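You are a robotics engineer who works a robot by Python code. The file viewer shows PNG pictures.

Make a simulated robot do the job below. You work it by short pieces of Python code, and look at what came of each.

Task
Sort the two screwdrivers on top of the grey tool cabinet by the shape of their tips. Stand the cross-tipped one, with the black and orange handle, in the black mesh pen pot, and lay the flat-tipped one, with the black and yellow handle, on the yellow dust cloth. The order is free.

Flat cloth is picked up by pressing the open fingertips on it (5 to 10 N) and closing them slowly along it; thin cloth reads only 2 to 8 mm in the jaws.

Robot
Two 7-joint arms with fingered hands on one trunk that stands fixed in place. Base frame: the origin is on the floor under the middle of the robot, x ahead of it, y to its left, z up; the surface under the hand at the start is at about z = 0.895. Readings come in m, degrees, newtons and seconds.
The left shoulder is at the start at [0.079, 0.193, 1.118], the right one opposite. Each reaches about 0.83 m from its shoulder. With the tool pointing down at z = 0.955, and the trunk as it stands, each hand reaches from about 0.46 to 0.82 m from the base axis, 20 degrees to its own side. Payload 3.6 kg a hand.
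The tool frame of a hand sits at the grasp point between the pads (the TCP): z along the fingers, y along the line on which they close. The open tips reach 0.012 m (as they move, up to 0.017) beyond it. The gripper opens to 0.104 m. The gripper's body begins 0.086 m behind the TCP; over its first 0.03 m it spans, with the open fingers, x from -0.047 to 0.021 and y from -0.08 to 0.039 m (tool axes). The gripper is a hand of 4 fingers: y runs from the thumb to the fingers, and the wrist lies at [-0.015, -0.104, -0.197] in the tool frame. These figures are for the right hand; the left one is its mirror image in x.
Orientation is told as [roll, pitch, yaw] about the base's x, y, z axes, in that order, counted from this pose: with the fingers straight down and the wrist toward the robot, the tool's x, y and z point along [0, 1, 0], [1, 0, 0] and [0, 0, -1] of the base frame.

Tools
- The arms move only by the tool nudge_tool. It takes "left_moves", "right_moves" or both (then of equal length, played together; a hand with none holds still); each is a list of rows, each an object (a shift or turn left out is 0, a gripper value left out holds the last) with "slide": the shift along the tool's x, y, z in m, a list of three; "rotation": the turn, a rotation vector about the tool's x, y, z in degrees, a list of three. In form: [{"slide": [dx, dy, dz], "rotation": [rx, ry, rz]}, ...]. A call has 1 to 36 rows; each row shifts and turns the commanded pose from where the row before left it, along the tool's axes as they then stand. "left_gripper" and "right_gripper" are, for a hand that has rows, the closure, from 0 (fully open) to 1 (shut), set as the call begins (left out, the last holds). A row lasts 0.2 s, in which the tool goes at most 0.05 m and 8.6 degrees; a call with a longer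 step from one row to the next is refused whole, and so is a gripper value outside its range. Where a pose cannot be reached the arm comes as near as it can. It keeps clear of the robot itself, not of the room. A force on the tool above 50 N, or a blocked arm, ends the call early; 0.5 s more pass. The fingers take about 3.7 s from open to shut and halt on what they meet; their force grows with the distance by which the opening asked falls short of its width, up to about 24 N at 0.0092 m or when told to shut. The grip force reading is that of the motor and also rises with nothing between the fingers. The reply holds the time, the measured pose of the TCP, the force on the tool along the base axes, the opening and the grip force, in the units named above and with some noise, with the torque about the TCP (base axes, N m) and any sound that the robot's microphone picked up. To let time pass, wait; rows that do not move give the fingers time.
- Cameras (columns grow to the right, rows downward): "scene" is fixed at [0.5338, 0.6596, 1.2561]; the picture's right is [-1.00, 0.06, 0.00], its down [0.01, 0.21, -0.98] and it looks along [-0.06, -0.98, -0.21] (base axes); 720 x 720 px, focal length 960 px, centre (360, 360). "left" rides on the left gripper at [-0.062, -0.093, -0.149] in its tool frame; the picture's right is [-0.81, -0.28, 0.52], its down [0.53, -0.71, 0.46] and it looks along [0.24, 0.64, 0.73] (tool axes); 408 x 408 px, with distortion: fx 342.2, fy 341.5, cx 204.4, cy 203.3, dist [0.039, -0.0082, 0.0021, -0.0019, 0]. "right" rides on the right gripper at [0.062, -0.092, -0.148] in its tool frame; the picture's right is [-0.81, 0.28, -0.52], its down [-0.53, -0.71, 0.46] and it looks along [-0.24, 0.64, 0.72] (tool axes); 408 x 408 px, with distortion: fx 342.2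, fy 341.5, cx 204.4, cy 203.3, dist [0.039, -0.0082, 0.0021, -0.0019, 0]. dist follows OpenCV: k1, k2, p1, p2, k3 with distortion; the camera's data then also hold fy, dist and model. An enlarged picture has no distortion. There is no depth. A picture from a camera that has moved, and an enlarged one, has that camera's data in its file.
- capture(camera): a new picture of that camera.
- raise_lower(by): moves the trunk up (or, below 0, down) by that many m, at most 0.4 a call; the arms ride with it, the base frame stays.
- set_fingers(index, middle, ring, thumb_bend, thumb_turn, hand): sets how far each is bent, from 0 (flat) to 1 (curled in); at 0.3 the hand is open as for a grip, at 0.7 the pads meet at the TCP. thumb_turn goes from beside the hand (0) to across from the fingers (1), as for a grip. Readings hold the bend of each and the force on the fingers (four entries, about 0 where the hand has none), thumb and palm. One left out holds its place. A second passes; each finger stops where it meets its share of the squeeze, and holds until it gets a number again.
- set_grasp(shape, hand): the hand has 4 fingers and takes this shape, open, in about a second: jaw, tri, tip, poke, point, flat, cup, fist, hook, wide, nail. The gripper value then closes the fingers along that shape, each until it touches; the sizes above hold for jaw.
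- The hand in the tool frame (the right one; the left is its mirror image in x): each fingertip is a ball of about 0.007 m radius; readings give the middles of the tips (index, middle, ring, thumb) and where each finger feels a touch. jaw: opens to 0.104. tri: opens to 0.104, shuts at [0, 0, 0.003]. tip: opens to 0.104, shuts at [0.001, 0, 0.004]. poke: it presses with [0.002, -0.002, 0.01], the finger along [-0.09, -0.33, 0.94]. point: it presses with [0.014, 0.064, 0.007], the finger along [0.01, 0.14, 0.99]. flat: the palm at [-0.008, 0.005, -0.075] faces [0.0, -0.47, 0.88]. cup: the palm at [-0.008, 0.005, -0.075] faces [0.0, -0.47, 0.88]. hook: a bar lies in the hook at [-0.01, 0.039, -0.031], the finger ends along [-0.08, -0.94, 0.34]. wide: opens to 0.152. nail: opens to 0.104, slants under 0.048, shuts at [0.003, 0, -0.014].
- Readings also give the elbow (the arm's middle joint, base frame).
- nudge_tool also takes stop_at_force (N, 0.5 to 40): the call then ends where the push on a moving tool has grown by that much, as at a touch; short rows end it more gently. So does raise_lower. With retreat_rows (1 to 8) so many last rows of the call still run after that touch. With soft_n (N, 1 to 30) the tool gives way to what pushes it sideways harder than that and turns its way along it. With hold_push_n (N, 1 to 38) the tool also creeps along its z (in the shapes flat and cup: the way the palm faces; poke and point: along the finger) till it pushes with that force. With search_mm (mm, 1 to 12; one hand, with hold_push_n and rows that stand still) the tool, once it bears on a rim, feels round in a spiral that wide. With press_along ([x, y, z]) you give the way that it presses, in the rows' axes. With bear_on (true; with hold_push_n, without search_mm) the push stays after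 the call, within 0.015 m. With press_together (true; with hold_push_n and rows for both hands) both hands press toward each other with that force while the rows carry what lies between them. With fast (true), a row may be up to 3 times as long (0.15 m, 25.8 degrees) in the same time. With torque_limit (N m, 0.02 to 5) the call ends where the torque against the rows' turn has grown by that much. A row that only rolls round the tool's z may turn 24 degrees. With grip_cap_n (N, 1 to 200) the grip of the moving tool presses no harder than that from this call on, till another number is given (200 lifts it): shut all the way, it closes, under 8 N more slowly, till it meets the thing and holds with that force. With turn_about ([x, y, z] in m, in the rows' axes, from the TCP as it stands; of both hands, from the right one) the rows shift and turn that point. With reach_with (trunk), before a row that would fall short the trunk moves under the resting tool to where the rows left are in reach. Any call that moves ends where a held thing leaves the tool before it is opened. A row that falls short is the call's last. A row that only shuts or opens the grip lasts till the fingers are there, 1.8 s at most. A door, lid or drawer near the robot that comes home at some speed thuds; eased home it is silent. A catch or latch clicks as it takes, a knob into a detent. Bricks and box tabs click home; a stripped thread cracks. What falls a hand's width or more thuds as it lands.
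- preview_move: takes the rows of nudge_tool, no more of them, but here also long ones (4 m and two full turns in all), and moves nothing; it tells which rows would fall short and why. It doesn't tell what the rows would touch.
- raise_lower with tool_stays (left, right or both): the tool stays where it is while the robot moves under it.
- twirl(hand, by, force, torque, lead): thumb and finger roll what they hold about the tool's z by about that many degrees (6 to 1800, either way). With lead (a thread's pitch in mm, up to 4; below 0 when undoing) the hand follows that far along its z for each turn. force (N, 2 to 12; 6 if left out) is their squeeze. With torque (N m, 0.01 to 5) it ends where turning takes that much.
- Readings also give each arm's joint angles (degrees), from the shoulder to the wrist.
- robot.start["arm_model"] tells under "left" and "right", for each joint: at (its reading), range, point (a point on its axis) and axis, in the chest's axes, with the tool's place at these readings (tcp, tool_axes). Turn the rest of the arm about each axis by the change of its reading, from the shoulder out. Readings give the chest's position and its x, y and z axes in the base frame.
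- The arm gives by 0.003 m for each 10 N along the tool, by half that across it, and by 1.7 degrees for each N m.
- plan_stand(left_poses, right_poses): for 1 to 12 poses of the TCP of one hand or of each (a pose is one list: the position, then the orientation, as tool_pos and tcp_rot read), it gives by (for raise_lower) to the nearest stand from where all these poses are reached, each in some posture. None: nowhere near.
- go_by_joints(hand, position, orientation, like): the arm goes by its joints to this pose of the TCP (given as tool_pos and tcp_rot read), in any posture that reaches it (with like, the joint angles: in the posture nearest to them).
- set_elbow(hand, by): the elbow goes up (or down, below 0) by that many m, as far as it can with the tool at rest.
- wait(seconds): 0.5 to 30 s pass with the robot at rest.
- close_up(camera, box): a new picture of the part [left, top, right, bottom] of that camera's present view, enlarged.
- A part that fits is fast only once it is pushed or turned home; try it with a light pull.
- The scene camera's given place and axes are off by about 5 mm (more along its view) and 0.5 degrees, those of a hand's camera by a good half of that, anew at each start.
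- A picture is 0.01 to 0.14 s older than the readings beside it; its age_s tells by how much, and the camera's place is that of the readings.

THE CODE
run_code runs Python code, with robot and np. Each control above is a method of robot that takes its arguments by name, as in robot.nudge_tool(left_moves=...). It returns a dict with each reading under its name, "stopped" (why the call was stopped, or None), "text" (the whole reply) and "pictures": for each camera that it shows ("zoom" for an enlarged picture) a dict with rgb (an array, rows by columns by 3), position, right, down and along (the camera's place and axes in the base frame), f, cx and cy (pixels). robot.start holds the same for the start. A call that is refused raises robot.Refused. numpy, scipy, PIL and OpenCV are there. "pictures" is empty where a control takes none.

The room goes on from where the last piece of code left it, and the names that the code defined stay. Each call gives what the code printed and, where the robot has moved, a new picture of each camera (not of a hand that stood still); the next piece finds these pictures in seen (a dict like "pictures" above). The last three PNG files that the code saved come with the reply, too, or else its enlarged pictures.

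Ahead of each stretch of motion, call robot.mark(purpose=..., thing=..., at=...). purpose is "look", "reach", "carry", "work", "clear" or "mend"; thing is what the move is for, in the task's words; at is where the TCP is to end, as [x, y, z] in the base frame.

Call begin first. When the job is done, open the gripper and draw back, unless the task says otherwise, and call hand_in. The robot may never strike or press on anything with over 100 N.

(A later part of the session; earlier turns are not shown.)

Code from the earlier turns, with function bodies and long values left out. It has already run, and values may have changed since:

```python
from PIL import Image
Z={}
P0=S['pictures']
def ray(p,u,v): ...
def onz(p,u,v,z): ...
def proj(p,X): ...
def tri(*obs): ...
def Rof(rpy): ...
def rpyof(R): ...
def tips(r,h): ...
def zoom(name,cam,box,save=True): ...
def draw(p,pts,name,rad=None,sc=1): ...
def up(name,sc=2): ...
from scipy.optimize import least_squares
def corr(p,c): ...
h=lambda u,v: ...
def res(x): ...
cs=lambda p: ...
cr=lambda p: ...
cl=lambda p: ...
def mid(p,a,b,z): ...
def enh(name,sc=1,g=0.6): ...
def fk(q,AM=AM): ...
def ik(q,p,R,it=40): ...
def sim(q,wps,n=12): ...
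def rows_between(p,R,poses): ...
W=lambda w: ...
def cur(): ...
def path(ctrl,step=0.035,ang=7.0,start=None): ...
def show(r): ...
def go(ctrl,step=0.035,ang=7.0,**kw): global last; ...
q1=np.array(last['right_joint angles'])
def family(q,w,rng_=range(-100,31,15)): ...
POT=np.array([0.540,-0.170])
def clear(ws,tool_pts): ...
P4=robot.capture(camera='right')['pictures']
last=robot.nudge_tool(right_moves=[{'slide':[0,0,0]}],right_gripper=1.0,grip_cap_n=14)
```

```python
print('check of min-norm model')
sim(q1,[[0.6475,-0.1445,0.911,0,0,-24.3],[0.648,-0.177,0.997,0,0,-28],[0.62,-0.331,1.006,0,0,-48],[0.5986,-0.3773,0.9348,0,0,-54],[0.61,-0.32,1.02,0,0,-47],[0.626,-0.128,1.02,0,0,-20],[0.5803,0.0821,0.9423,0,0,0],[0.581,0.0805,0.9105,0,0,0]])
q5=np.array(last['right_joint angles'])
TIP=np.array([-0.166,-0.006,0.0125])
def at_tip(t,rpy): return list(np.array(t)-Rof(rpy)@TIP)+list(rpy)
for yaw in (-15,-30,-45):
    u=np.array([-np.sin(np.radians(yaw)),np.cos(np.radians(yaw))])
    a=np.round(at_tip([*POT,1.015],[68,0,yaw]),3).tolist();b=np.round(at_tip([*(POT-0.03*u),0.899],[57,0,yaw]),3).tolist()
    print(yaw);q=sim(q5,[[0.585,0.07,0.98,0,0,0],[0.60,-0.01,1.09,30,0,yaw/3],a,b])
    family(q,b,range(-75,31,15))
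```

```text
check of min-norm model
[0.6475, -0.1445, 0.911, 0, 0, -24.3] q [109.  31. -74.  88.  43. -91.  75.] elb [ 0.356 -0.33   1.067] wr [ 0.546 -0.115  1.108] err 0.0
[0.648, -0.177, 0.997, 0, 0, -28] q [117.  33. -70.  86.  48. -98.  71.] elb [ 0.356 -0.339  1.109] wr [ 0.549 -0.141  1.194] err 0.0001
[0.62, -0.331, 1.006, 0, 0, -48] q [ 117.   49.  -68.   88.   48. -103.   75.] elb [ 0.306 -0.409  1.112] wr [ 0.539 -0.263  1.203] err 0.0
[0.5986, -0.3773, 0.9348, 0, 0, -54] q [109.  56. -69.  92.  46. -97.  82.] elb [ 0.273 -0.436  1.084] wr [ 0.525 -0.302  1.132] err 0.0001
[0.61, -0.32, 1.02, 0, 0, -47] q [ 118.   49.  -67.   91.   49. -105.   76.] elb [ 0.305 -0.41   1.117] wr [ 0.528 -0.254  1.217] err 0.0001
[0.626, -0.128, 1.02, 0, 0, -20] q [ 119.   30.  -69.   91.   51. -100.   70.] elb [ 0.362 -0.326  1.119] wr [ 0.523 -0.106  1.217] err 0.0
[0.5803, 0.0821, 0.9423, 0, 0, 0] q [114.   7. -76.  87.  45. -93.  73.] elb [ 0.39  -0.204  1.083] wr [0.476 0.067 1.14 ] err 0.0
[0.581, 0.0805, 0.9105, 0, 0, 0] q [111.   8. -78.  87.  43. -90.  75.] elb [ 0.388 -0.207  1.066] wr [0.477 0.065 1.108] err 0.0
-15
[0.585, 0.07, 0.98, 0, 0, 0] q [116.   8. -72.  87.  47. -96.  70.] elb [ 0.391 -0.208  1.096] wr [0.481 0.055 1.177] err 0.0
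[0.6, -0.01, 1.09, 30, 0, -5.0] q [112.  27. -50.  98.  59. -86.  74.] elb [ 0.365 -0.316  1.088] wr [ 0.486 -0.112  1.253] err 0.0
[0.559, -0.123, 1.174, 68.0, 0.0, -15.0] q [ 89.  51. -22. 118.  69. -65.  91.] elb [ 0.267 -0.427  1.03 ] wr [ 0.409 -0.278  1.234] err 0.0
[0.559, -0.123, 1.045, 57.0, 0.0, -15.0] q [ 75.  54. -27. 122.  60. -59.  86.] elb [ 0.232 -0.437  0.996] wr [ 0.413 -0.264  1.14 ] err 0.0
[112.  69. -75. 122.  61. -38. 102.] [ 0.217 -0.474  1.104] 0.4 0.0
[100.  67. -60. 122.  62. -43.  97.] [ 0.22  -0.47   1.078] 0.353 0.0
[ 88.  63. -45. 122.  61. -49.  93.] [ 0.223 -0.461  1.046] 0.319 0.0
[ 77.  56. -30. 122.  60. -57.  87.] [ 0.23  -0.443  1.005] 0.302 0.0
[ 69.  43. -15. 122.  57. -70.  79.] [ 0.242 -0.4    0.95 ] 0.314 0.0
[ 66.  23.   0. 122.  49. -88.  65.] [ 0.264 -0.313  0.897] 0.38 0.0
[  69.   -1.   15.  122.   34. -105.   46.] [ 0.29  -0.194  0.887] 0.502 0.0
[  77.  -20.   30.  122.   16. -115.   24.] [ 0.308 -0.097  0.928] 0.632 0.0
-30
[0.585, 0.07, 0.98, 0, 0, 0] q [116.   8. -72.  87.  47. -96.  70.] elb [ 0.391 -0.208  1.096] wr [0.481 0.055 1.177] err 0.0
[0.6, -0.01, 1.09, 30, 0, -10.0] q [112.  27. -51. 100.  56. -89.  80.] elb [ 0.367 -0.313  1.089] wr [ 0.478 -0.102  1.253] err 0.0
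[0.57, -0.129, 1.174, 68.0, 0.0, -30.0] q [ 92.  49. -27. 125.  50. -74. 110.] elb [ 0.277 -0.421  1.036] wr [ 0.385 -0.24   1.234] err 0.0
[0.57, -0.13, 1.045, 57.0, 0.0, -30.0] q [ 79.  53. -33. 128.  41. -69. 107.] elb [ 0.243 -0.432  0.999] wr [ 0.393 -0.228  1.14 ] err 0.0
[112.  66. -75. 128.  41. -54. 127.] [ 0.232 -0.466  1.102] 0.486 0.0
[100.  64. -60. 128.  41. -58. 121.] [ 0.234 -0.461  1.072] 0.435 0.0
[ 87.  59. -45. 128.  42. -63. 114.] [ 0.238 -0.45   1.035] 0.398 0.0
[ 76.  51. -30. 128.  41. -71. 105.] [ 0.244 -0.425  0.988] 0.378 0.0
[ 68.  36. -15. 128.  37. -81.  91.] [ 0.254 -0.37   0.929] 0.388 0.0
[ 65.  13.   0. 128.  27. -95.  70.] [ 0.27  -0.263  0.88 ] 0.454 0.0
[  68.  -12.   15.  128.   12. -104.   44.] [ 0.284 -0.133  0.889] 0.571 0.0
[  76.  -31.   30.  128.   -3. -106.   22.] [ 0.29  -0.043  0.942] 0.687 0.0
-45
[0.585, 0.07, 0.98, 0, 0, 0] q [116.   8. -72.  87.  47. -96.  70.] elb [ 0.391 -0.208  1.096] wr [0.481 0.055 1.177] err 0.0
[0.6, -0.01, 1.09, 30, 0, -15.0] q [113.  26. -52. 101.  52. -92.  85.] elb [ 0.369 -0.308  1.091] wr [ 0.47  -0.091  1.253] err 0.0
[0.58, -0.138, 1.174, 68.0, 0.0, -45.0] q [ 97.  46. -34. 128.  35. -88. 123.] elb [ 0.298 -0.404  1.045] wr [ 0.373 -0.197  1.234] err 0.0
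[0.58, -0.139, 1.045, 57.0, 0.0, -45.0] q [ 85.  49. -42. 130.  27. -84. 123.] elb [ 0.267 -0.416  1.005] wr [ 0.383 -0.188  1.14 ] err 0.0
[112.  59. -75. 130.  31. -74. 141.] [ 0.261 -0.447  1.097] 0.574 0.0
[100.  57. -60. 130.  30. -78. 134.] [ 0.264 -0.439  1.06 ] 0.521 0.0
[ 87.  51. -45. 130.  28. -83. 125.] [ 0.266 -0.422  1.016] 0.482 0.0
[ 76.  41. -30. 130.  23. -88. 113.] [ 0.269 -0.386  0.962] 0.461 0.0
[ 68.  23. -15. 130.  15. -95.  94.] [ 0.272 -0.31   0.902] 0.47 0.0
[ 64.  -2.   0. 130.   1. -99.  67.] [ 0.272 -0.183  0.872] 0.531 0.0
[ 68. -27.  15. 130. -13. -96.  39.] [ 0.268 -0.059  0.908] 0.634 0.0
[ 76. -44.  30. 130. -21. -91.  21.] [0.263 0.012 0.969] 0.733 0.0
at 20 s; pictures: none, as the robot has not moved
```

```python
yaw=-48;U=np.array([-np.sin(np.radians(yaw)),np.cos(np.radians(yaw))])
A=at_tip([*(POT+0.003*U),1.012],[66,0,yaw]);A2=at_tip([*(POT+0.012*U),1.045],[64,0,yaw+2])
ctrl=[[0.585,0.075,0.975,0,0,0],[0.615,-0.03,1.125,32,0,-20],A2,A]
ws=path(ctrl,step=0.035,ang=7.5)
clear(ws,[TIP*s for s in (-0.25,0,0.3,0.6,0.8,1)])
B=at_tip([*(POT-0.03*U),0.899],[57,0,yaw]);Rb=Rof(B[3:])
q=sim(q5,[np.round(w,3).tolist() for w in list(ws[2::3])+[A,B,np.r_[B[:3]-0.06*Rb[:,2],B[3:]],np.r_[B[:3]-0.07*Rb[:,2]+[0,0,0.1],B[3:]]]])
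print(robot.preview_move(right_moves=rows_between(*cur(),[W(w) for w in list(ws)+[B]]))['text'])
```

```text
[ 0.582  0.079  0.919  0.164  0.    -0.049] wrist-left 0.166 cam-left 0.209 pot 0.050 zmin 0.906 [ 0.576 -0.087  0.906]
[ 0.584  0.075  0.941  0.934  0.    -0.547] wrist-left 0.147 cam-left 0.186 pot 0.046 zmin 0.926 [ 0.576 -0.09   0.926]
[ 0.587  0.065  0.972  3.419  0.    -2.118] wrist-left 0.127 cam-left 0.151 pot 0.038 zmin 0.950 [ 0.575 -0.099  0.95 ]
[ 0.591  0.052  1.002  7.176  0.    -4.478] wrist-left 0.121 cam-left 0.118 pot 0.027 zmin 0.968 [ 0.573 -0.11   0.968]
[ 0.596  0.036  1.03  11.896  0.    -7.434] wrist-left 0.129 cam-left 0.094 pot 0.016 zmin 0.983 [ 0.569 -0.122  0.983]
[  0.601   0.018   1.056  17.347   0.    -10.847] wrist-left 0.149 cam-left 0.085 pot 0.005 zmin 0.995 [ 0.566 -0.133  0.995]
[  0.606  -0.001   1.082  23.175   0.    -14.635] wrist-left 0.175 cam-left 0.097 pot 0.012 zmin 1.005 [ 0.562 -0.142  1.005]
[  0.608  -0.019   1.105  28.945   0.    -18.581] wrist-left 0.201 cam-left 0.119 pot 0.020 zmin 1.013 [ 0.558 -0.149  1.013]
[  0.609  -0.037   1.125  34.624   0.    -22.656] wrist-left 0.224 cam-left 0.143 pot 0.027 zmin 1.020 [ 0.554 -0.154  1.02 ]
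[  0.609  -0.054   1.142  40.215   0.    -26.852] wrist-left 0.245 cam-left 0.167 pot 0.032 zmin 1.025 [ 0.55  -0.157  1.025]
[  0.607  -0.07    1.157  45.718   0.    -31.161] wrist-left 0.263 cam-left 0.189 pot 0.036 zmin 1.029 [ 0.547 -0.158  1.029]
[  0.604  -0.086   1.169  51.149   0.    -35.562] wrist-left 0.279 cam-left 0.209 pot 0.039 zmin 1.032 [ 0.545 -0.159  1.032]
[  0.601  -0.102   1.179  56.558   0.    -39.989] wrist-left 0.292 cam-left 0.227 pot 0.040 zmin 1.033 [ 0.544 -0.161  1.033]
[  0.596  -0.119   1.183  61.937   0.    -44.453] wrist-left 0.305 cam-left 0.244 pot 0.037 zmin 1.030 [ 0.544 -0.163  1.03 ]
[  0.59   -0.132   1.175  65.286   0.    -47.332] wrist-left 0.315 cam-left 0.254 pot 0.026 zmin 1.019 [ 0.544 -0.166  1.019]
[  0.588  -0.135   1.169  66.      0.    -48.   ] wrist-left 0.318 cam-left 0.257 pot 0.019 zmin 1.012 [ 0.542 -0.168  1.012]
[0.587, 0.065, 0.972, 3.419, 0.0, -2.118] q [114.  10. -71.  89.  46. -95.  73.] elb [ 0.389 -0.22   1.086] wr [0.482 0.042 1.168] err 0.0
[0.601, 0.018, 1.056, 17.347, 0.0, -10.847] q [116.  19. -60.  94.  51. -96.  79.] elb [ 0.383 -0.268  1.104] wr [ 0.485 -0.034  1.24 ] err 0.0001
[0.609, -0.037, 1.125, 34.624, 0.0, -22.656] q [115.  28. -49. 101.  51. -95.  91.] elb [ 0.365 -0.319  1.102] wr [ 0.465 -0.112  1.279] err 0.0001
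[0.604, -0.086, 1.169, 51.149, 0.0, -35.562] q [110.  35. -42. 112.  45. -94. 107.] elb [ 0.344 -0.357  1.087] wr [ 0.424 -0.158  1.281] err 0.0001
[0.59, -0.132, 1.175, 65.286, 0.0, -47.332] q [101.  43. -38. 125.  34. -92. 123.] elb [ 0.314 -0.391  1.056] wr [ 0.383 -0.181  1.244] err 0.0001
[0.588, -0.135, 1.169, 66.0, 0.0, -48.0] q [100.  43. -38. 127.  32. -92. 124.] elb [ 0.309 -0.394  1.051] wr [ 0.38  -0.182  1.236] err 0.0
[0.581, -0.141, 1.045, 57.0, 0.0, -48.0] q [ 86.  48. -44. 131.  25. -87. 126.] elb [ 0.273 -0.413  1.008] wr [ 0.382 -0.18   1.14 ] err 0.0
[0.544, -0.175, 1.078, 57.0, 0.0, -48.0] q [ 87.  57. -37. 138.  35. -88. 126.] elb [ 0.243 -0.446  1.033] wr [ 0.345 -0.214  1.173] err 0.0001
[0.537, -0.18, 1.183, 57.0, 0.0, -48.0] q [ 105.   52.  -33.  130.   49. -101.  120.] elb [ 0.284 -0.427  1.085] wr [ 0.338 -0.219  1.278] err 0.0
every row is in reach
right fingertips at the last pose, as now bent (base frame): [[0.599, -0.15, 1.049], [0.592, -0.156, 1.035], [0.582, -0.162, 1.022], [0.568, -0.121, 1.044]]
at 20 s; pictures: scene
```

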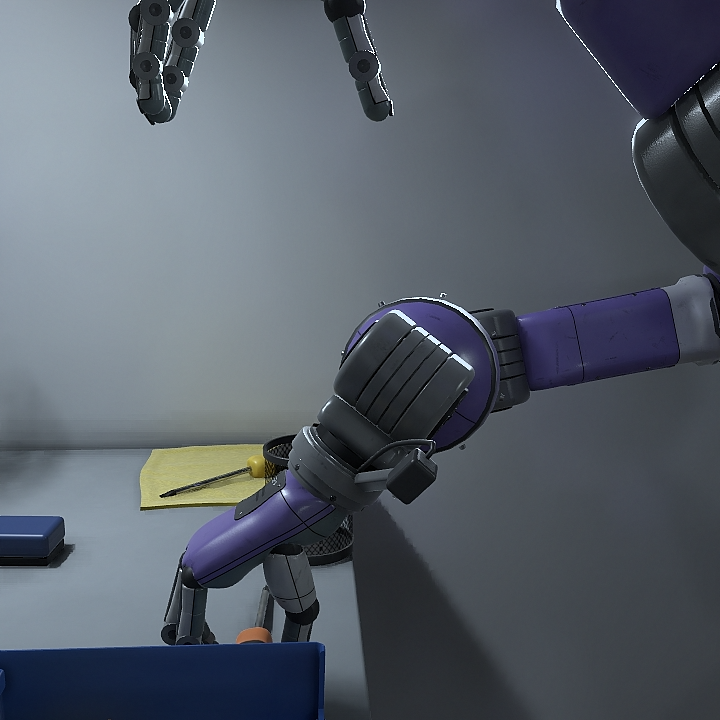

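```python
ctrl=[[0.587,0.072,0.965,0,0,0],[0.65,-0.05,1.095,17,0,-11],A2,A]
ws=path(ctrl,step=0.035,ang=7.5)
clear(ws,[TIP*s for s in (-0.25,0,0.3,0.6,0.7,0.8,0.9,1)])
q=sim(q5,[np.round(w,3).tolist() for w in list(ws[2::3])+[A,B]])
print(robot.preview_move(right_moves=rows_between(*cur(),[W(w) for w in list(ws)+[B]]))['text'])
```

```text
[ 0.582  0.079  0.92   0.143  0.    -0.038] wrist-left 0.166 cam-left 0.209 pot 0.049 zmin 0.907 [ 0.576 -0.087  0.907]
[ 0.586  0.072  0.941  0.689  0.    -0.411] wrist-left 0.148 cam-left 0.186 pot 0.045 zmin 0.927 [ 0.579 -0.094  0.927]
[ 0.594  0.057  0.97   2.34   0.    -1.499] wrist-left 0.131 cam-left 0.154 pot 0.035 zmin 0.951 [ 0.584 -0.108  0.951]
[ 0.604  0.039  0.997  4.66   0.    -3.011] wrist-left 0.127 cam-left 0.127 pot 0.026 zmin 0.971 [ 0.589 -0.125  0.971]
[ 0.614  0.019  1.021  7.414  0.    -4.797] wrist-left 0.137 cam-left 0.110 pot 0.020 zmin 0.988 [ 0.595 -0.143  0.988]
[ 0.625 -0.003  1.045 10.672  0.    -6.936] wrist-left 0.158 cam-left 0.107 pot 0.021 zmin 1.002 [ 0.6   -0.162  1.002]
[  0.633  -0.025   1.069  15.256   0.    -10.094] wrist-left 0.184 cam-left 0.119 pot 0.028 zmin 1.014 [ 0.599 -0.178  1.014]
[  0.636  -0.045   1.093  21.053   0.    -14.218] wrist-left 0.213 cam-left 0.139 pot 0.032 zmin 1.022 [ 0.593 -0.189  1.022]
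[  0.635  -0.06    1.112  26.885   0.    -18.448] wrist-left 0.236 cam-left 0.160 pot 0.034 zmin 1.026 [ 0.584 -0.194  1.026]
[  0.631  -0.073   1.129  32.692   0.    -22.711] wrist-left 0.254 cam-left 0.178 pot 0.035 zmin 1.028 [ 0.574 -0.193  1.028]
[  0.626  -0.084   1.143  38.481   0.    -26.998] wrist-left 0.268 cam-left 0.194 pot 0.037 zmin 1.030 [ 0.565 -0.19   1.03 ]
[  0.619  -0.093   1.155  44.258   0.    -31.302] wrist-left 0.280 cam-left 0.208 pot 0.038 zmin 1.031 [ 0.557 -0.184  1.031]
[  0.613  -0.102   1.167  50.025   0.    -35.619] wrist-left 0.290 cam-left 0.222 pot 0.039 zmin 1.032 [ 0.551 -0.178  1.032]
[  0.605  -0.112   1.176  55.776   0.    -39.956] wrist-left 0.299 cam-left 0.234 pot 0.038 zmin 1.031 [ 0.548 -0.172  1.031]
[  0.597  -0.123   1.18   61.496   0.    -44.336] wrist-left 0.307 cam-left 0.246 pot 0.035 zmin 1.028 [ 0.545 -0.167  1.028]
[  0.591  -0.131   1.175  65.103   0.    -47.207] wrist-left 0.315 cam-left 0.254 pot 0.027 zmin 1.020 [ 0.544 -0.167  1.02 ]
[  0.588  -0.135   1.169  66.      0.    -48.   ] wrist-left 0.318 cam-left 0.257 pot 0.019 zmin 1.012 [ 0.542 -0.168  1.012]
[0.594, 0.057, 0.97, 2.34, 0.0, -1.499] q [114.  11. -71.  88.  46. -94.  71.] elb [ 0.389 -0.223  1.087] wr [0.489 0.037 1.167] err 0.0
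[0.625, -0.003, 1.045, 10.672, 0.0, -6.936] q [118.  19. -63.  87.  52. -93.  68.] elb [ 0.383 -0.267  1.112] wr [ 0.515 -0.041  1.236] err 0.0001
[0.635, -0.06, 1.112, 26.885, 0.0, -18.448] q [117.  28. -53.  92.  55. -92.  78.] elb [ 0.366 -0.318  1.115] wr [ 0.503 -0.124  1.281] err 0.0001
[0.619, -0.093, 1.155, 44.258, 0.0, -31.302] q [113.  36. -45. 105.  50. -92.  98.] elb [ 0.345 -0.358  1.098] wr [ 0.453 -0.166  1.286] err 0.0001
[0.597, -0.123, 1.18, 61.496, 0.0, -44.336] q [106.  42. -40. 121.  39. -92. 119.] elb [ 0.321 -0.386  1.073] wr [ 0.396 -0.179  1.261] err 0.0001
[0.588, -0.135, 1.169, 66.0, 0.0, -48.0] q [101.  44. -39. 127.  33. -91. 125.] elb [ 0.308 -0.398  1.056] wr [ 0.38  -0.182  1.236] err 0.0
[0.581, -0.141, 1.045, 57.0, 0.0, -48.0] q [ 88.  49. -46. 131.  25. -86. 127.] elb [ 0.272 -0.416  1.014] wr [ 0.382 -0.18   1.14 ] err 0.0
every row is in reach
right fingertips at the last pose, as now bent (base frame): [[0.599, -0.149, 1.049], [0.592, -0.156, 1.035], [0.582, -0.162, 1.022], [0.568, -0.121, 1.045]]
at 20 s; pictures: scene
```

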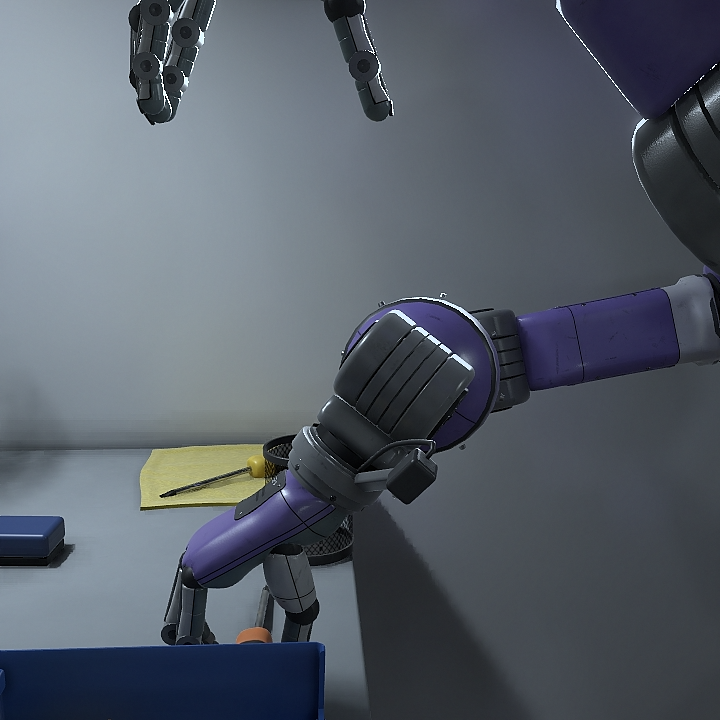

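```python
ctrl=[[0.59,0.072,0.965,0,0,0],[0.66,-0.05,1.098,17,0,-11],A2,A]
robot.mark(purpose='carry',thing='cross-tipped screwdriver with the black and orange handle, into the black mesh pen pot',at=[round(float(v),3) for v in B[:3]])
go(ctrl,step=0.035,ang=7.5)
print(np.round(A,4))
zoom('o5','right',[264,264,408,408],False);enh('o5',2,0.8)
p=zoom('z5','scene',[130,180,530,580])
```

```text
17 rows
stopped: None
clock: 24.3
right_tool_pos: [0.5873, -0.1337, 1.1716]
right_tcp_rot: [66.2, -0.2, -48.4]
right_ft_force: [-0.1, 0.6, -0.7]
right_ft_torque: [-0.01, -0.01, -0.03]
right_opening: 0.0247
right_grasp_force: 13.7
right_shape: jaw
right_bend: [0.61, 0.61, 0.63, 0.58, 1.0]
right_finger forces: [7.6, 3.8, 3.2, 0.1, 14.2, 0.1]
right_fingertips: [[0.006, 0.0181, 0.0035], [-0.0114, 0.0187, 0.0038], [-0.0279, 0.0173, 0.0], [-0.0001, -0.0231, 0.0029]]
right_touch: [[0.0054, 0.0147, 0.0034], [-0.0106, 0.0135, 0.0026], [-0.027, 0.0121, -0.0007], [-0.0003, -0.0181, 0.0043]]
right_joint angles: [102.1, 44.9, -40.8, 126.7, 33.0, -91.1, 126.9]
right_elbow: [0.3086, -0.399, 1.0644]
right joints allow a turn about the tool's z of: [60.0, -360.0]
trunk travel left (down, up): [-0.351, 0.185]
chest position: [0.0615, 0.0006, 1.1302]
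[  0.5879  -0.1349   1.1687  66.       0.     -48.    ]
at 24 s; pictures: scene, right, o5.png, z5.png
```

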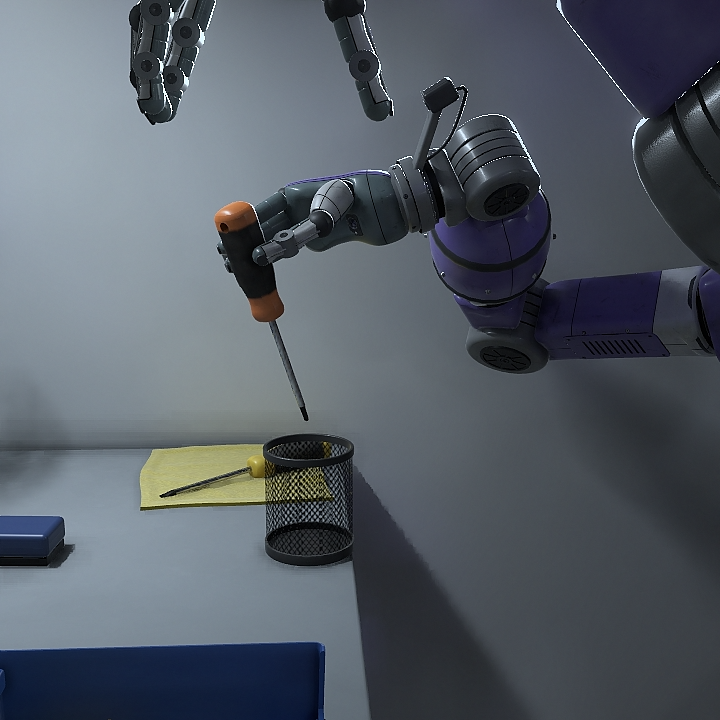

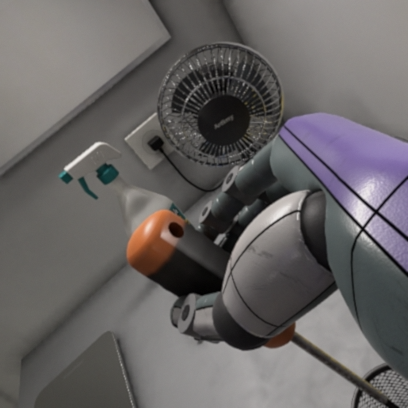

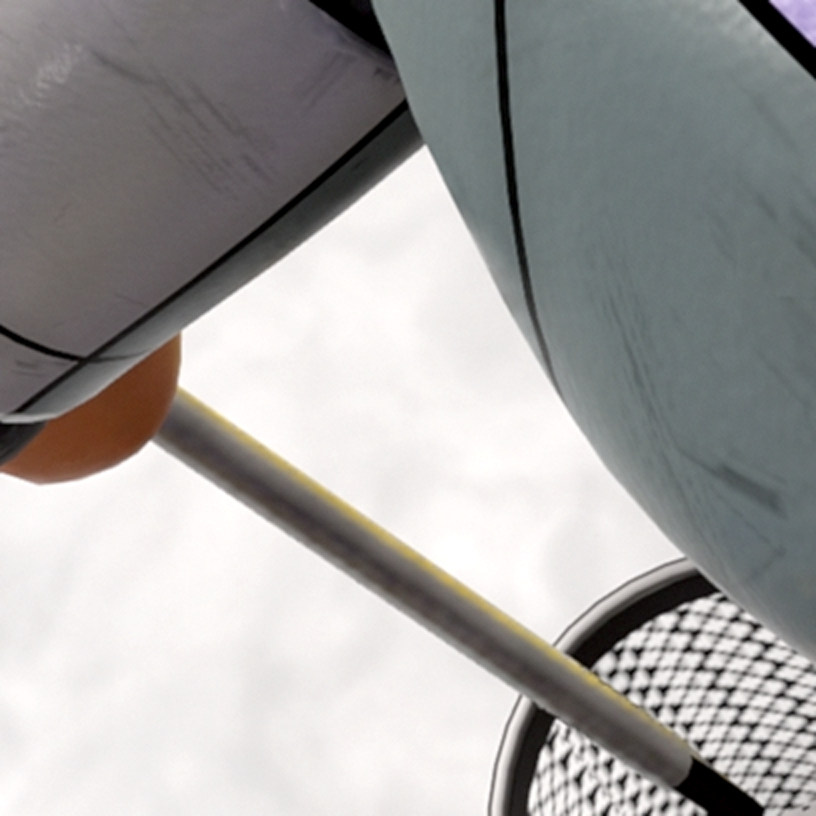

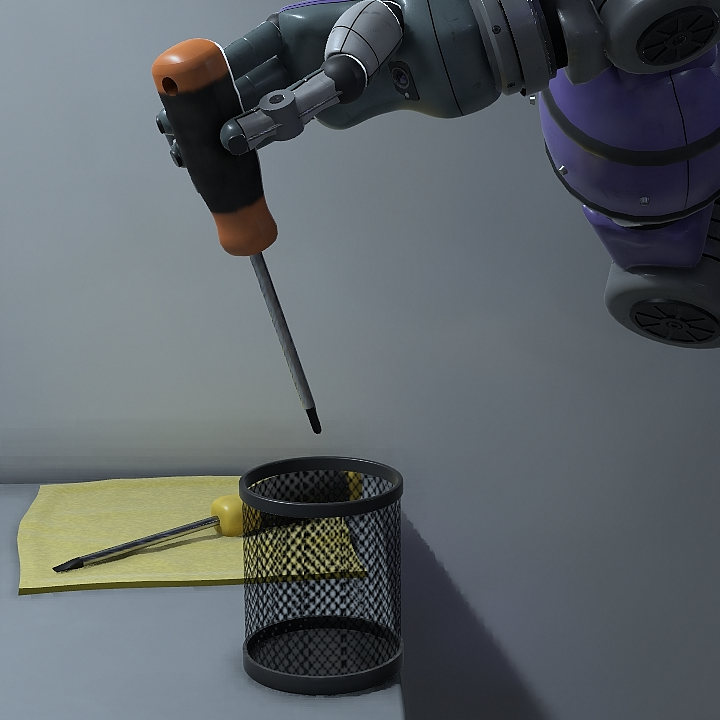

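```python
p,R=cur()
ps=cs(Z['z5']);pr=cr(Z['o5'])
d,e=tri((ps,311,408),(pr,*h(682,772)));print('dark',d,e,R.T@(d-p))
t,e=tri((ps,318.5,433),(pr,*h(752,822)));print('tip',t,e,R.T@(t-p),'pred',p+R@TIP)
ho,e=tri((ps,169,86),(cr(seen['right']),176,230));print('hole',ho,e,R.T@(ho-p))
print('fk',fk(np.array(last['right_joint angles']))[0])
for a in [(490,810),(512,712),(560,637),(620,589),(686,556)]:
    X=onz(pr,*h(*a),0.992);print(X,np.linalg.norm(X[:2]-POT))
AX=np.array([0,-0.002,0.001])-TIP;AX/=np.linalg.norm(AX)
pz=zoom('z6','scene',[190,250,370,430],False)
draw(cs(pz),[p+R@(TIP+s*AX) for s in (0,0.05,0.10,0.11,0.12,0.13,0.14)],'z6',0.001)
```

```text
dark [ 0.5432 -0.1647  1.031 ] [0.0014, 0.0014] [-0.1503 -0.0066  0.0078]
tip [ 0.5399 -0.1673  1.0175] [0.0012, 0.0012] [-0.1642 -0.0069  0.0093] pred [ 0.5421 -0.1665  1.0147]
hole [ 0.606  -0.1383  1.1897] [0.0015, 0.0015] [0.0209 0.016  0.0027]
fk [ 0.5876 -0.134   1.1696]
[ 0.5696 -0.1472  0.992 ] 0.037365057284190005
[ 0.5758 -0.1585  0.992 ] 0.0376325470798671
[ 0.578  -0.1704  0.992 ] 0.037962042874250604
[ 0.5767 -0.1809  0.992 ] 0.03829077547223847
[ 0.5736 -0.1904  0.992 ] 0.039302787546194685
at 24 s; pictures: z6.png
```

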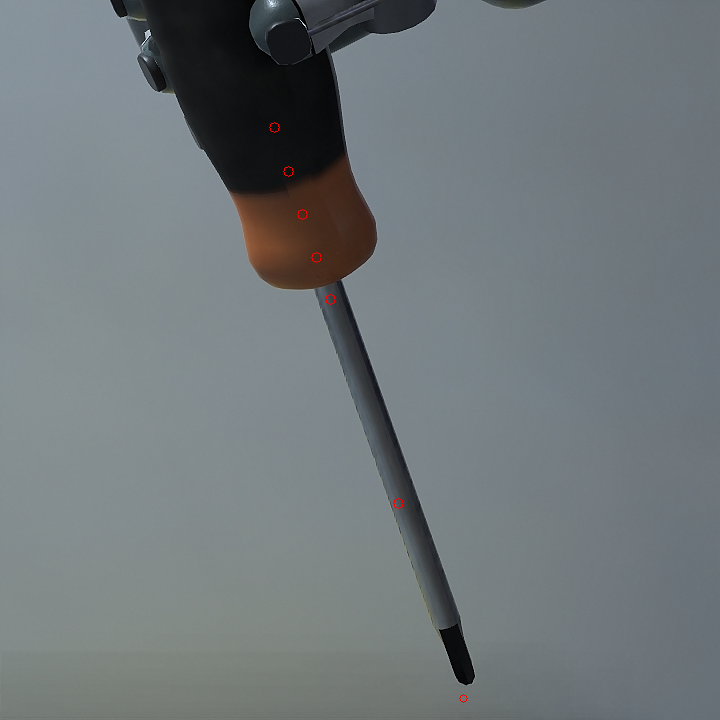

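```python
TIP=np.array([-0.164,-0.0068,0.0105]);POT=np.array([0.5395,-0.170])
AX=np.array([0,-0.002,0.001])-TIP;AX/=np.linalg.norm(AX)
B1=at_tip([*(POT-0.027*U),0.909],[60,0,yaw])
for w in path([B1],step=0.02): print(np.round(w[:3]+Rof(w[3:])@TIP,3))
go([B1],step=0.02)
p,R=cur();print('tip',p+R@TIP,'lean',np.degrees(np.arccos((R@AX)[2])))
zoom('o6','right',[264,264,408,408],False);enh('o6',2,0.8)
pz=zoom('z7','scene',[215,400,385,570])
```

```text
[ 0.54  -0.168  1.012]
[ 0.537 -0.17   0.999]
[ 0.534 -0.174  0.981]
[ 0.53  -0.178  0.962]
[ 0.526 -0.181  0.944]
[ 0.523 -0.185  0.925]
[ 0.52  -0.187  0.913]
[ 0.519 -0.188  0.909]
8 rows
stopped: None
clock: 26.1
right_tool_pos: [0.5762, -0.1445, 1.0564]
right_tcp_rot: [60.3, 0.3, -47.9]
right_ft_force: [1.2, -0.9, -0.4]
right_ft_torque: [0.02, 0.01, 0.0]
right_opening: 0.0249
right_grasp_force: 14.6
right_shape: jaw
right_bend: [0.62, 0.61, 0.63, 0.58, 1.0]
right_finger forces: [7.5, 3.5, 3.2, 0.0, 14.0, 0.1]
right_fingertips: [[0.0071, 0.0176, 0.0045], [-0.0114, 0.0187, 0.0038], [-0.0279, 0.0173, 0.0], [-0.0009, -0.0242, 0.003]]
right_touch: [[0.0068, 0.0129, 0.0022], [-0.0099, 0.0126, 0.003], [-0.0271, 0.0129, -0.0003], [-0.0006, -0.019, 0.0041]]
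right_joint angles: [87.5, 51.5, -45.2, 132.3, 25.0, -84.0, 129.7]
right_elbow: [0.2646, -0.4252, 1.0169]
right joints allow a turn about the tool's z of: [60.0, -360.0]
trunk travel left (down, up): [-0.351, 0.185]
chest position: [0.0616, 0.0005, 1.1297]
tip [ 0.5176 -0.1872  0.9088] lean 26.45522686834478
at 26 s; pictures: scene, right, o6.png, z7.png
```

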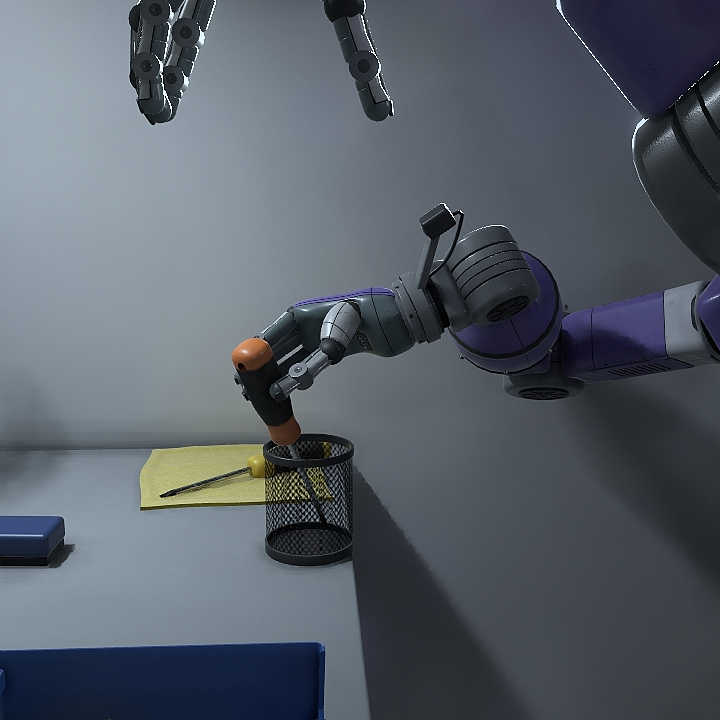

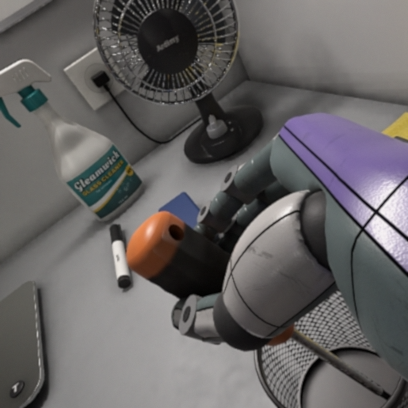

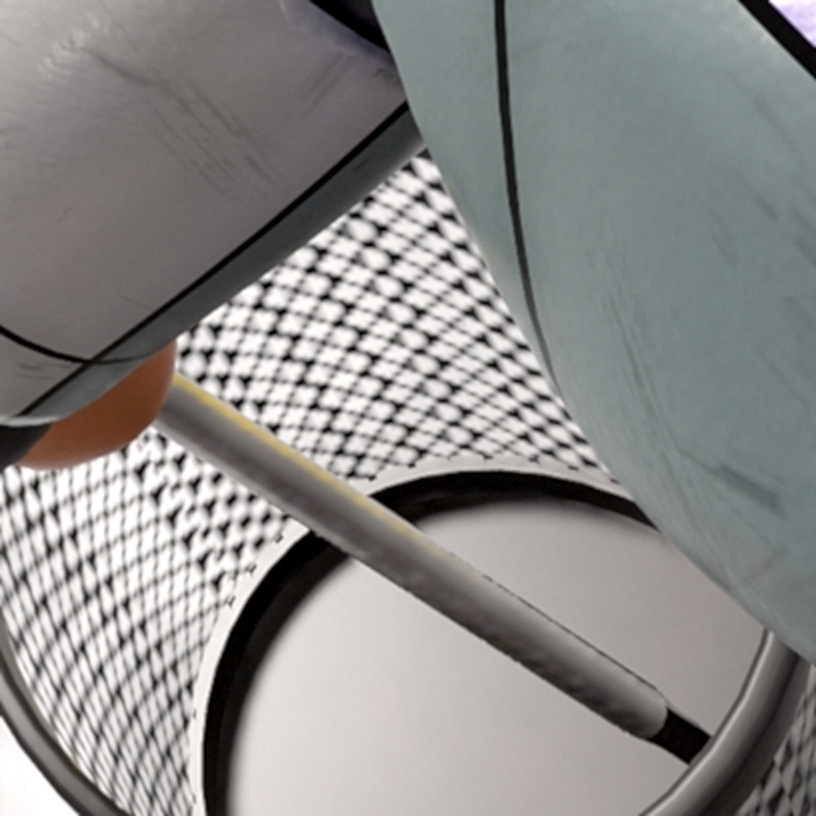

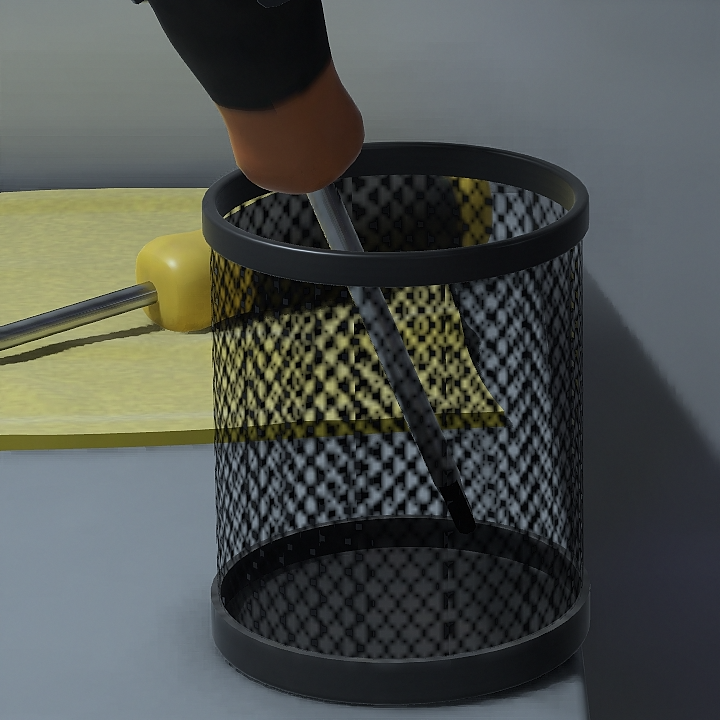

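```python
p,R=cur()
ps=cs(Z['z7']);pr=cr(Z['o6'])
d,e=tri((ps,449,484),(pr,*h(657,719)));print('dark',d,e,R.T@(d-p))
t,e=tri((ps,467,533),(pr,*h(727,765)));print('tip',t,e,R.T@(t-p))
def plane(pp,a,b):
    o,d1=ray(pp,*a);_,d2=ray(pp,*b);n=np.cross(d1,d2);return o,n/np.linalg.norm(n)
o1,n1=plane(ps,(322,195),(449,484));o2,n2=plane(pr,h(165,397),h(657,719))
ax=np.cross(n1,n2);ax/=np.linalg.norm(ax)*np.sign(ax[2]);print('axis',ax,R.T@ax,np.degrees(np.arccos(ax[2])))
def fitc(X,r):
    s=least_squares(lambda c:np.linalg.norm(X[:,:2]-c,axis=1)-r,POT);return s.x,np.round(s.fun,4)
X=np.array([onz(pr,*h(*a),0.905) for a in [(204,790),(208,690),(250,592),(310,532),(400,483),(500,469),(600,485)]]);print('low ring',fitc(X,0.0387))
for z in (0.989,0.992,0.995):
    X=np.array([onz(pr,*h(*a),z) for a in [(5,640),(50,735),(130,813),(645,813),(712,740),(765,632)]]);print('rim inner',z,fitc(X,0.0375))
print('fk',fk(np.array(last['right_joint angles']))[0])
```

```text
dark [ 0.5276 -0.1856  0.9217] [0.0017, 0.0017] [-0.1486 -0.0014  0.0115]
tip [ 0.5237 -0.1895  0.9086] [0.0017, 0.0017] [-0.1626 -0.001   0.0132]
axis [0.3207 0.2849 0.9033] [ 0.9972 -0.0011 -0.0749] 25.405962143961307
low ring (array([ 0.5369, -0.1705]), array([-0.0001,  0.0003,  0.0002, -0.0003, -0.0001, -0.    ,  0.0002]))
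rim inner 0.989 (array([ 0.5376, -0.1701]), array([-0.0002,  0.0003, -0.    , -0.0001, -0.0001,  0.0002]))
rim inner 0.992 (array([ 0.5368, -0.1702]), array([-0.0005,  0.0003,  0.0001, -0.    , -0.0001, -0.    ]))
rim inner 0.995 (array([ 0.5359, -0.1703]), array([-0.0006,  0.0003,  0.0002,  0.0001, -0.0001, -0.0002]))
fk [ 0.5772 -0.1438  1.0561]
at 26 s; pictures: none, as the robot has not moved
```

```python
TIP=R.T@(np.array([0.524,-0.189,0.9088])-p)
rp=np.array(last['right_tcp_rot'])+[-3.0,0,0]
B2=at_tip([0.5175,-0.1905,0.8955],rp);print(np.round(B2,4))
go([B2],step=0.002,stop_at_force=1.5)
zoom('o7','right',[264,264,408,408],False);enh('o7',2,0.8)
pz=zoom('z8','scene',[215,400,385,570],False);enh('z8',1,0.65)
```

```text
[  0.5753  -0.1409   1.0393  57.3      0.3    -47.9   ]
11 rows
stopped: stopped in row 11 (right hand): the force on the tool changed by as much as was asked; the commanded pose now lies on the row's line, as far along as the tool got
clock: 28.8
right_tool_pos: [0.5787, -0.1414, 1.0403]
right_tcp_rot: [57.0, 0.2, -47.9]
right_ft_force: [-0.6, -0.3, -0.8]
right_ft_torque: [-0.01, 0.03, 0.0]
right_opening: 0.0227
right_grasp_force: 13.9
right_shape: jaw
right_bend: [0.61, 0.61, 0.63, 0.59, 1.0]
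right_finger forces: [7.8, 3.2, 2.6, 0.0, 13.6, 0.0]
right_fingertips: [[0.0071, 0.0176, 0.0045], [-0.0115, 0.0179, 0.0031], [-0.0279, 0.0173, 0.0], [0.0009, -0.0239, 0.0037]]
right_touch: [[0.0072, 0.0139, 0.0026], [-0.0098, 0.0132, 0.0021], [-0.0272, 0.0113, -0.0008], [0.0005, -0.0188, 0.0043]]
right_joint angles: [87.5, 50.3, -46.6, 131.4, 25.1, -85.8, 127.9]
right_elbow: [0.271, -0.4203, 1.0149]
right joints allow a turn about the tool's z of: [60.0, -360.0]
trunk travel left (down, up): [-0.351, 0.185]
chest position: [0.0615, 0.0006, 1.1298]
stopped in row 11 (right hand): the force on the tool changed by as much as was asked; the commanded pose now lies on the row's line, as far along as the tool got
at 29 s; pictures: scene, right, o7.png, z8.png
```

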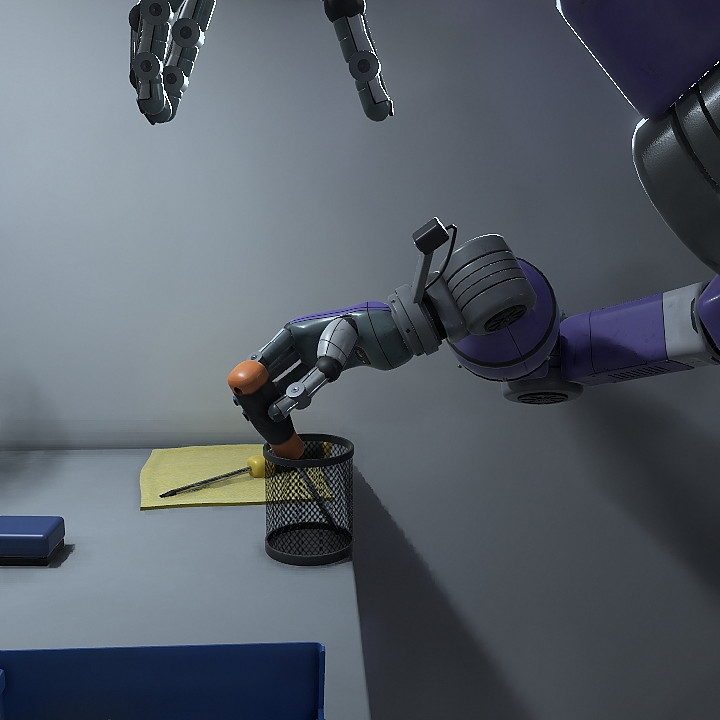

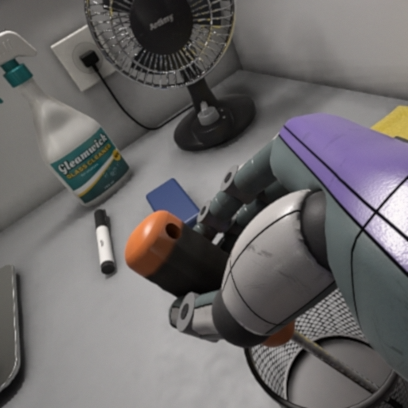

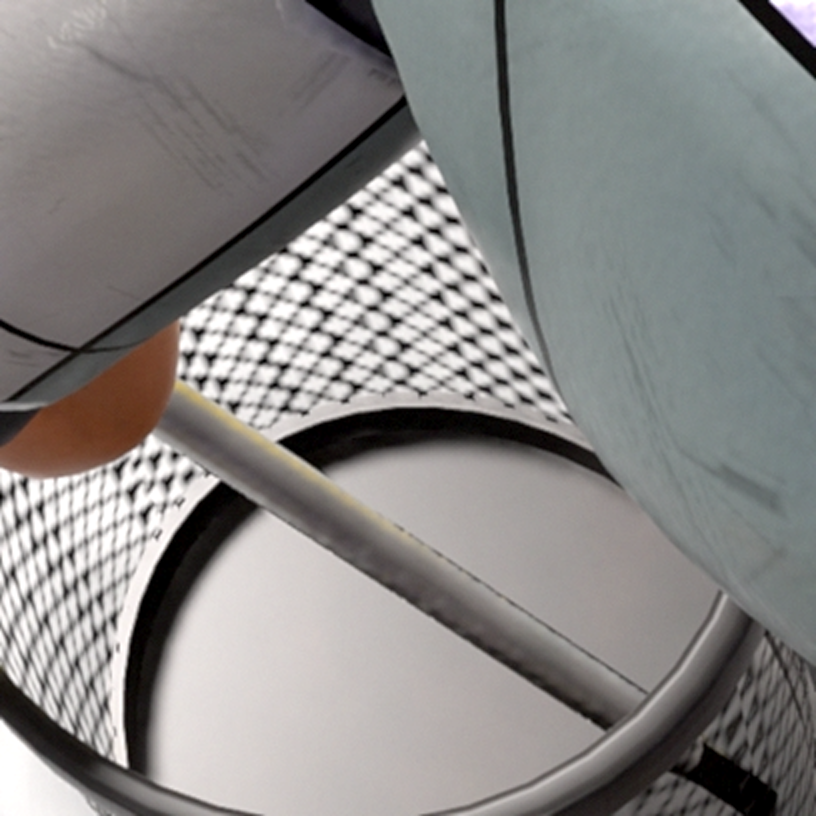

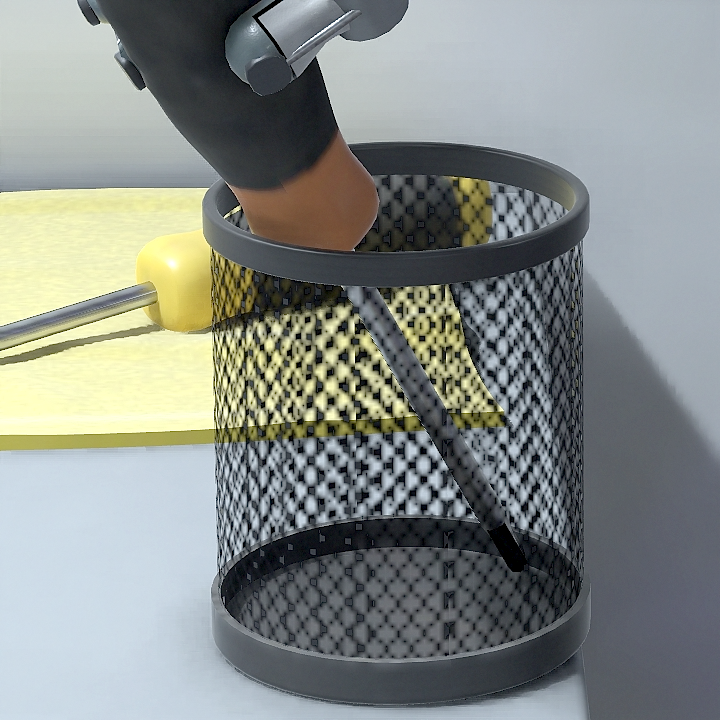

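```python
robot.mark(purpose='clear',thing='cross-tipped screwdriver in the black mesh pen pot',at=[0.56,-0.16,1.17])
last=robot.nudge_tool(right_moves=[{'slide':[0,0,0]}],right_gripper=0.4);show(last)
pz=zoom('z9','scene',[190,340,420,570],False);enh('z9',1,0.7)
```

```text
stopped: None
clock: 30.3
right_tool_pos: [0.5787, -0.1414, 1.0406]
right_tcp_rot: [57.0, 0.1, -47.9]
right_ft_force: [1.1, 0.6, -0.4]
right_mean force: [-0.04, -0.08, -0.24]
right_ft_torque: [-0.01, -0.02, -0.02]
right_opening: 0.0633
right_grasp_force: 0.1
right_shape: jaw
right_bend: [0.46, 0.46, 0.46, 0.46, 0.99]
right_finger forces: [0.0, 0.1, 0.1, 0.0, 0.1, 0.0]
right_fingertips: [[0.0066, 0.038, 0.0041], [-0.0113, 0.0389, 0.0033], [-0.0286, 0.0388, -0.0002], [0.0, -0.0389, 0.0029]]
right_joint angles: [87.5, 50.3, -46.5, 131.4, 25.1, -85.8, 127.9]
right_elbow: [0.271, -0.4203, 1.0149]
right joints allow a turn about the tool's z of: [60.0, -360.0]
trunk travel left (down, up): [-0.351, 0.185]
chest position: [0.0615, 0.0005, 1.1298]
at 30 s; pictures: scene, right, z9.png
```

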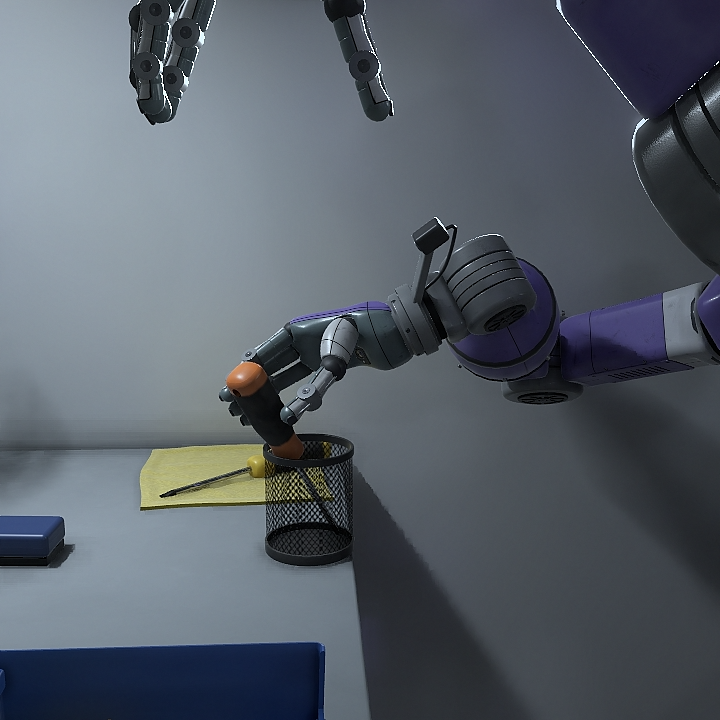

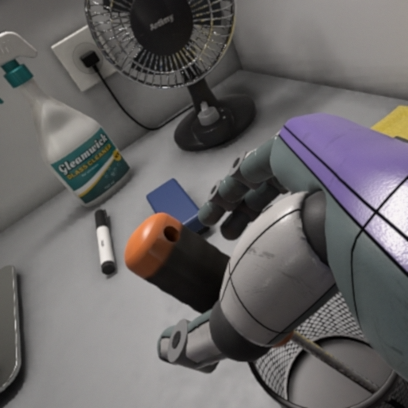

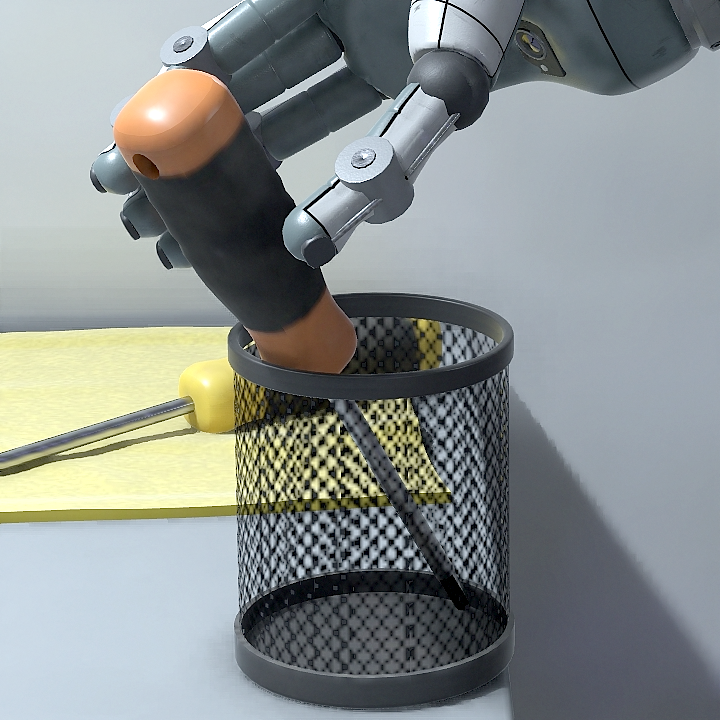

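```python
ctrl=[[0.562,-0.156,1.09,57,0,-48],[0.56,-0.158,1.19,50,0,-48]]
sim(np.array(last['right_joint angles']),ctrl)
robot.mark(purpose='clear',thing='cross-tipped screwdriver in the black mesh pen pot',at=[0.56,-0.158,1.19])
go(ctrl,step=0.03,right_gripper=0.0)
pz=zoom('e1','scene',[120,340,370,590],False);enh('e1',1,0.8)
pz=zoom('e2','scene',[230,410,350,530],False);enh('e2',1,0.7)
pl=robot.capture(camera='left')['pictures']['left']
Image.fromarray(np.hstack([P0['left']['rgb'],pl['rgb']])).save('e3.png')
```

```text
[0.562, -0.156, 1.09, 57, 0, -48] q [ 93.  52. -42. 133.  34. -91. 126.] elb [ 0.271 -0.428  1.04 ] wr [ 0.363 -0.195  1.185] err 0.0
[0.56, -0.158, 1.19, 50, 0, -48] q [ 114.   44.  -40.  121.   49. -106.  115.] elb [ 0.318 -0.395  1.11 ] wr [ 0.371 -0.188  1.305] err 0.0
8 rows
stopped: None
clock: 32.3
right_tool_pos: [0.5597, -0.1565, 1.1889]
right_tcp_rot: [50.1, 0.2, -48.1]
right_ft_force: [0.1, -1.1, -0.3]
right_ft_torque: [0.0, 0.04, -0.04]
right_opening: 0.1031
right_grasp_force: 0.1
right_shape: jaw
right_bend: [0.32, 0.3, 0.3, 0.33, 0.97]
right_finger forces: [0.1, 0.1, 0.1, 0.0, 0.0, 0.0]
right_fingertips: [[0.0054, 0.0548, 0.0041], [-0.0109, 0.0584, 0.0039], [-0.0279, 0.0596, 0.0], [-0.0002, -0.0585, 0.0022]]
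right_joint angles: [116.4, 45.7, -43.3, 121.3, 50.6, -104.4, 117.7]
right_elbow: [0.3111, -0.4014, 1.1197]
right joints allow a turn about the tool's z of: [60.0, -80.0]
trunk travel left (down, up): [-0.351, 0.185]
chest position: [0.0614, 0.0005, 1.1297]
at 32 s; pictures: scene, right, e1.png, e2.png, e3.png
```

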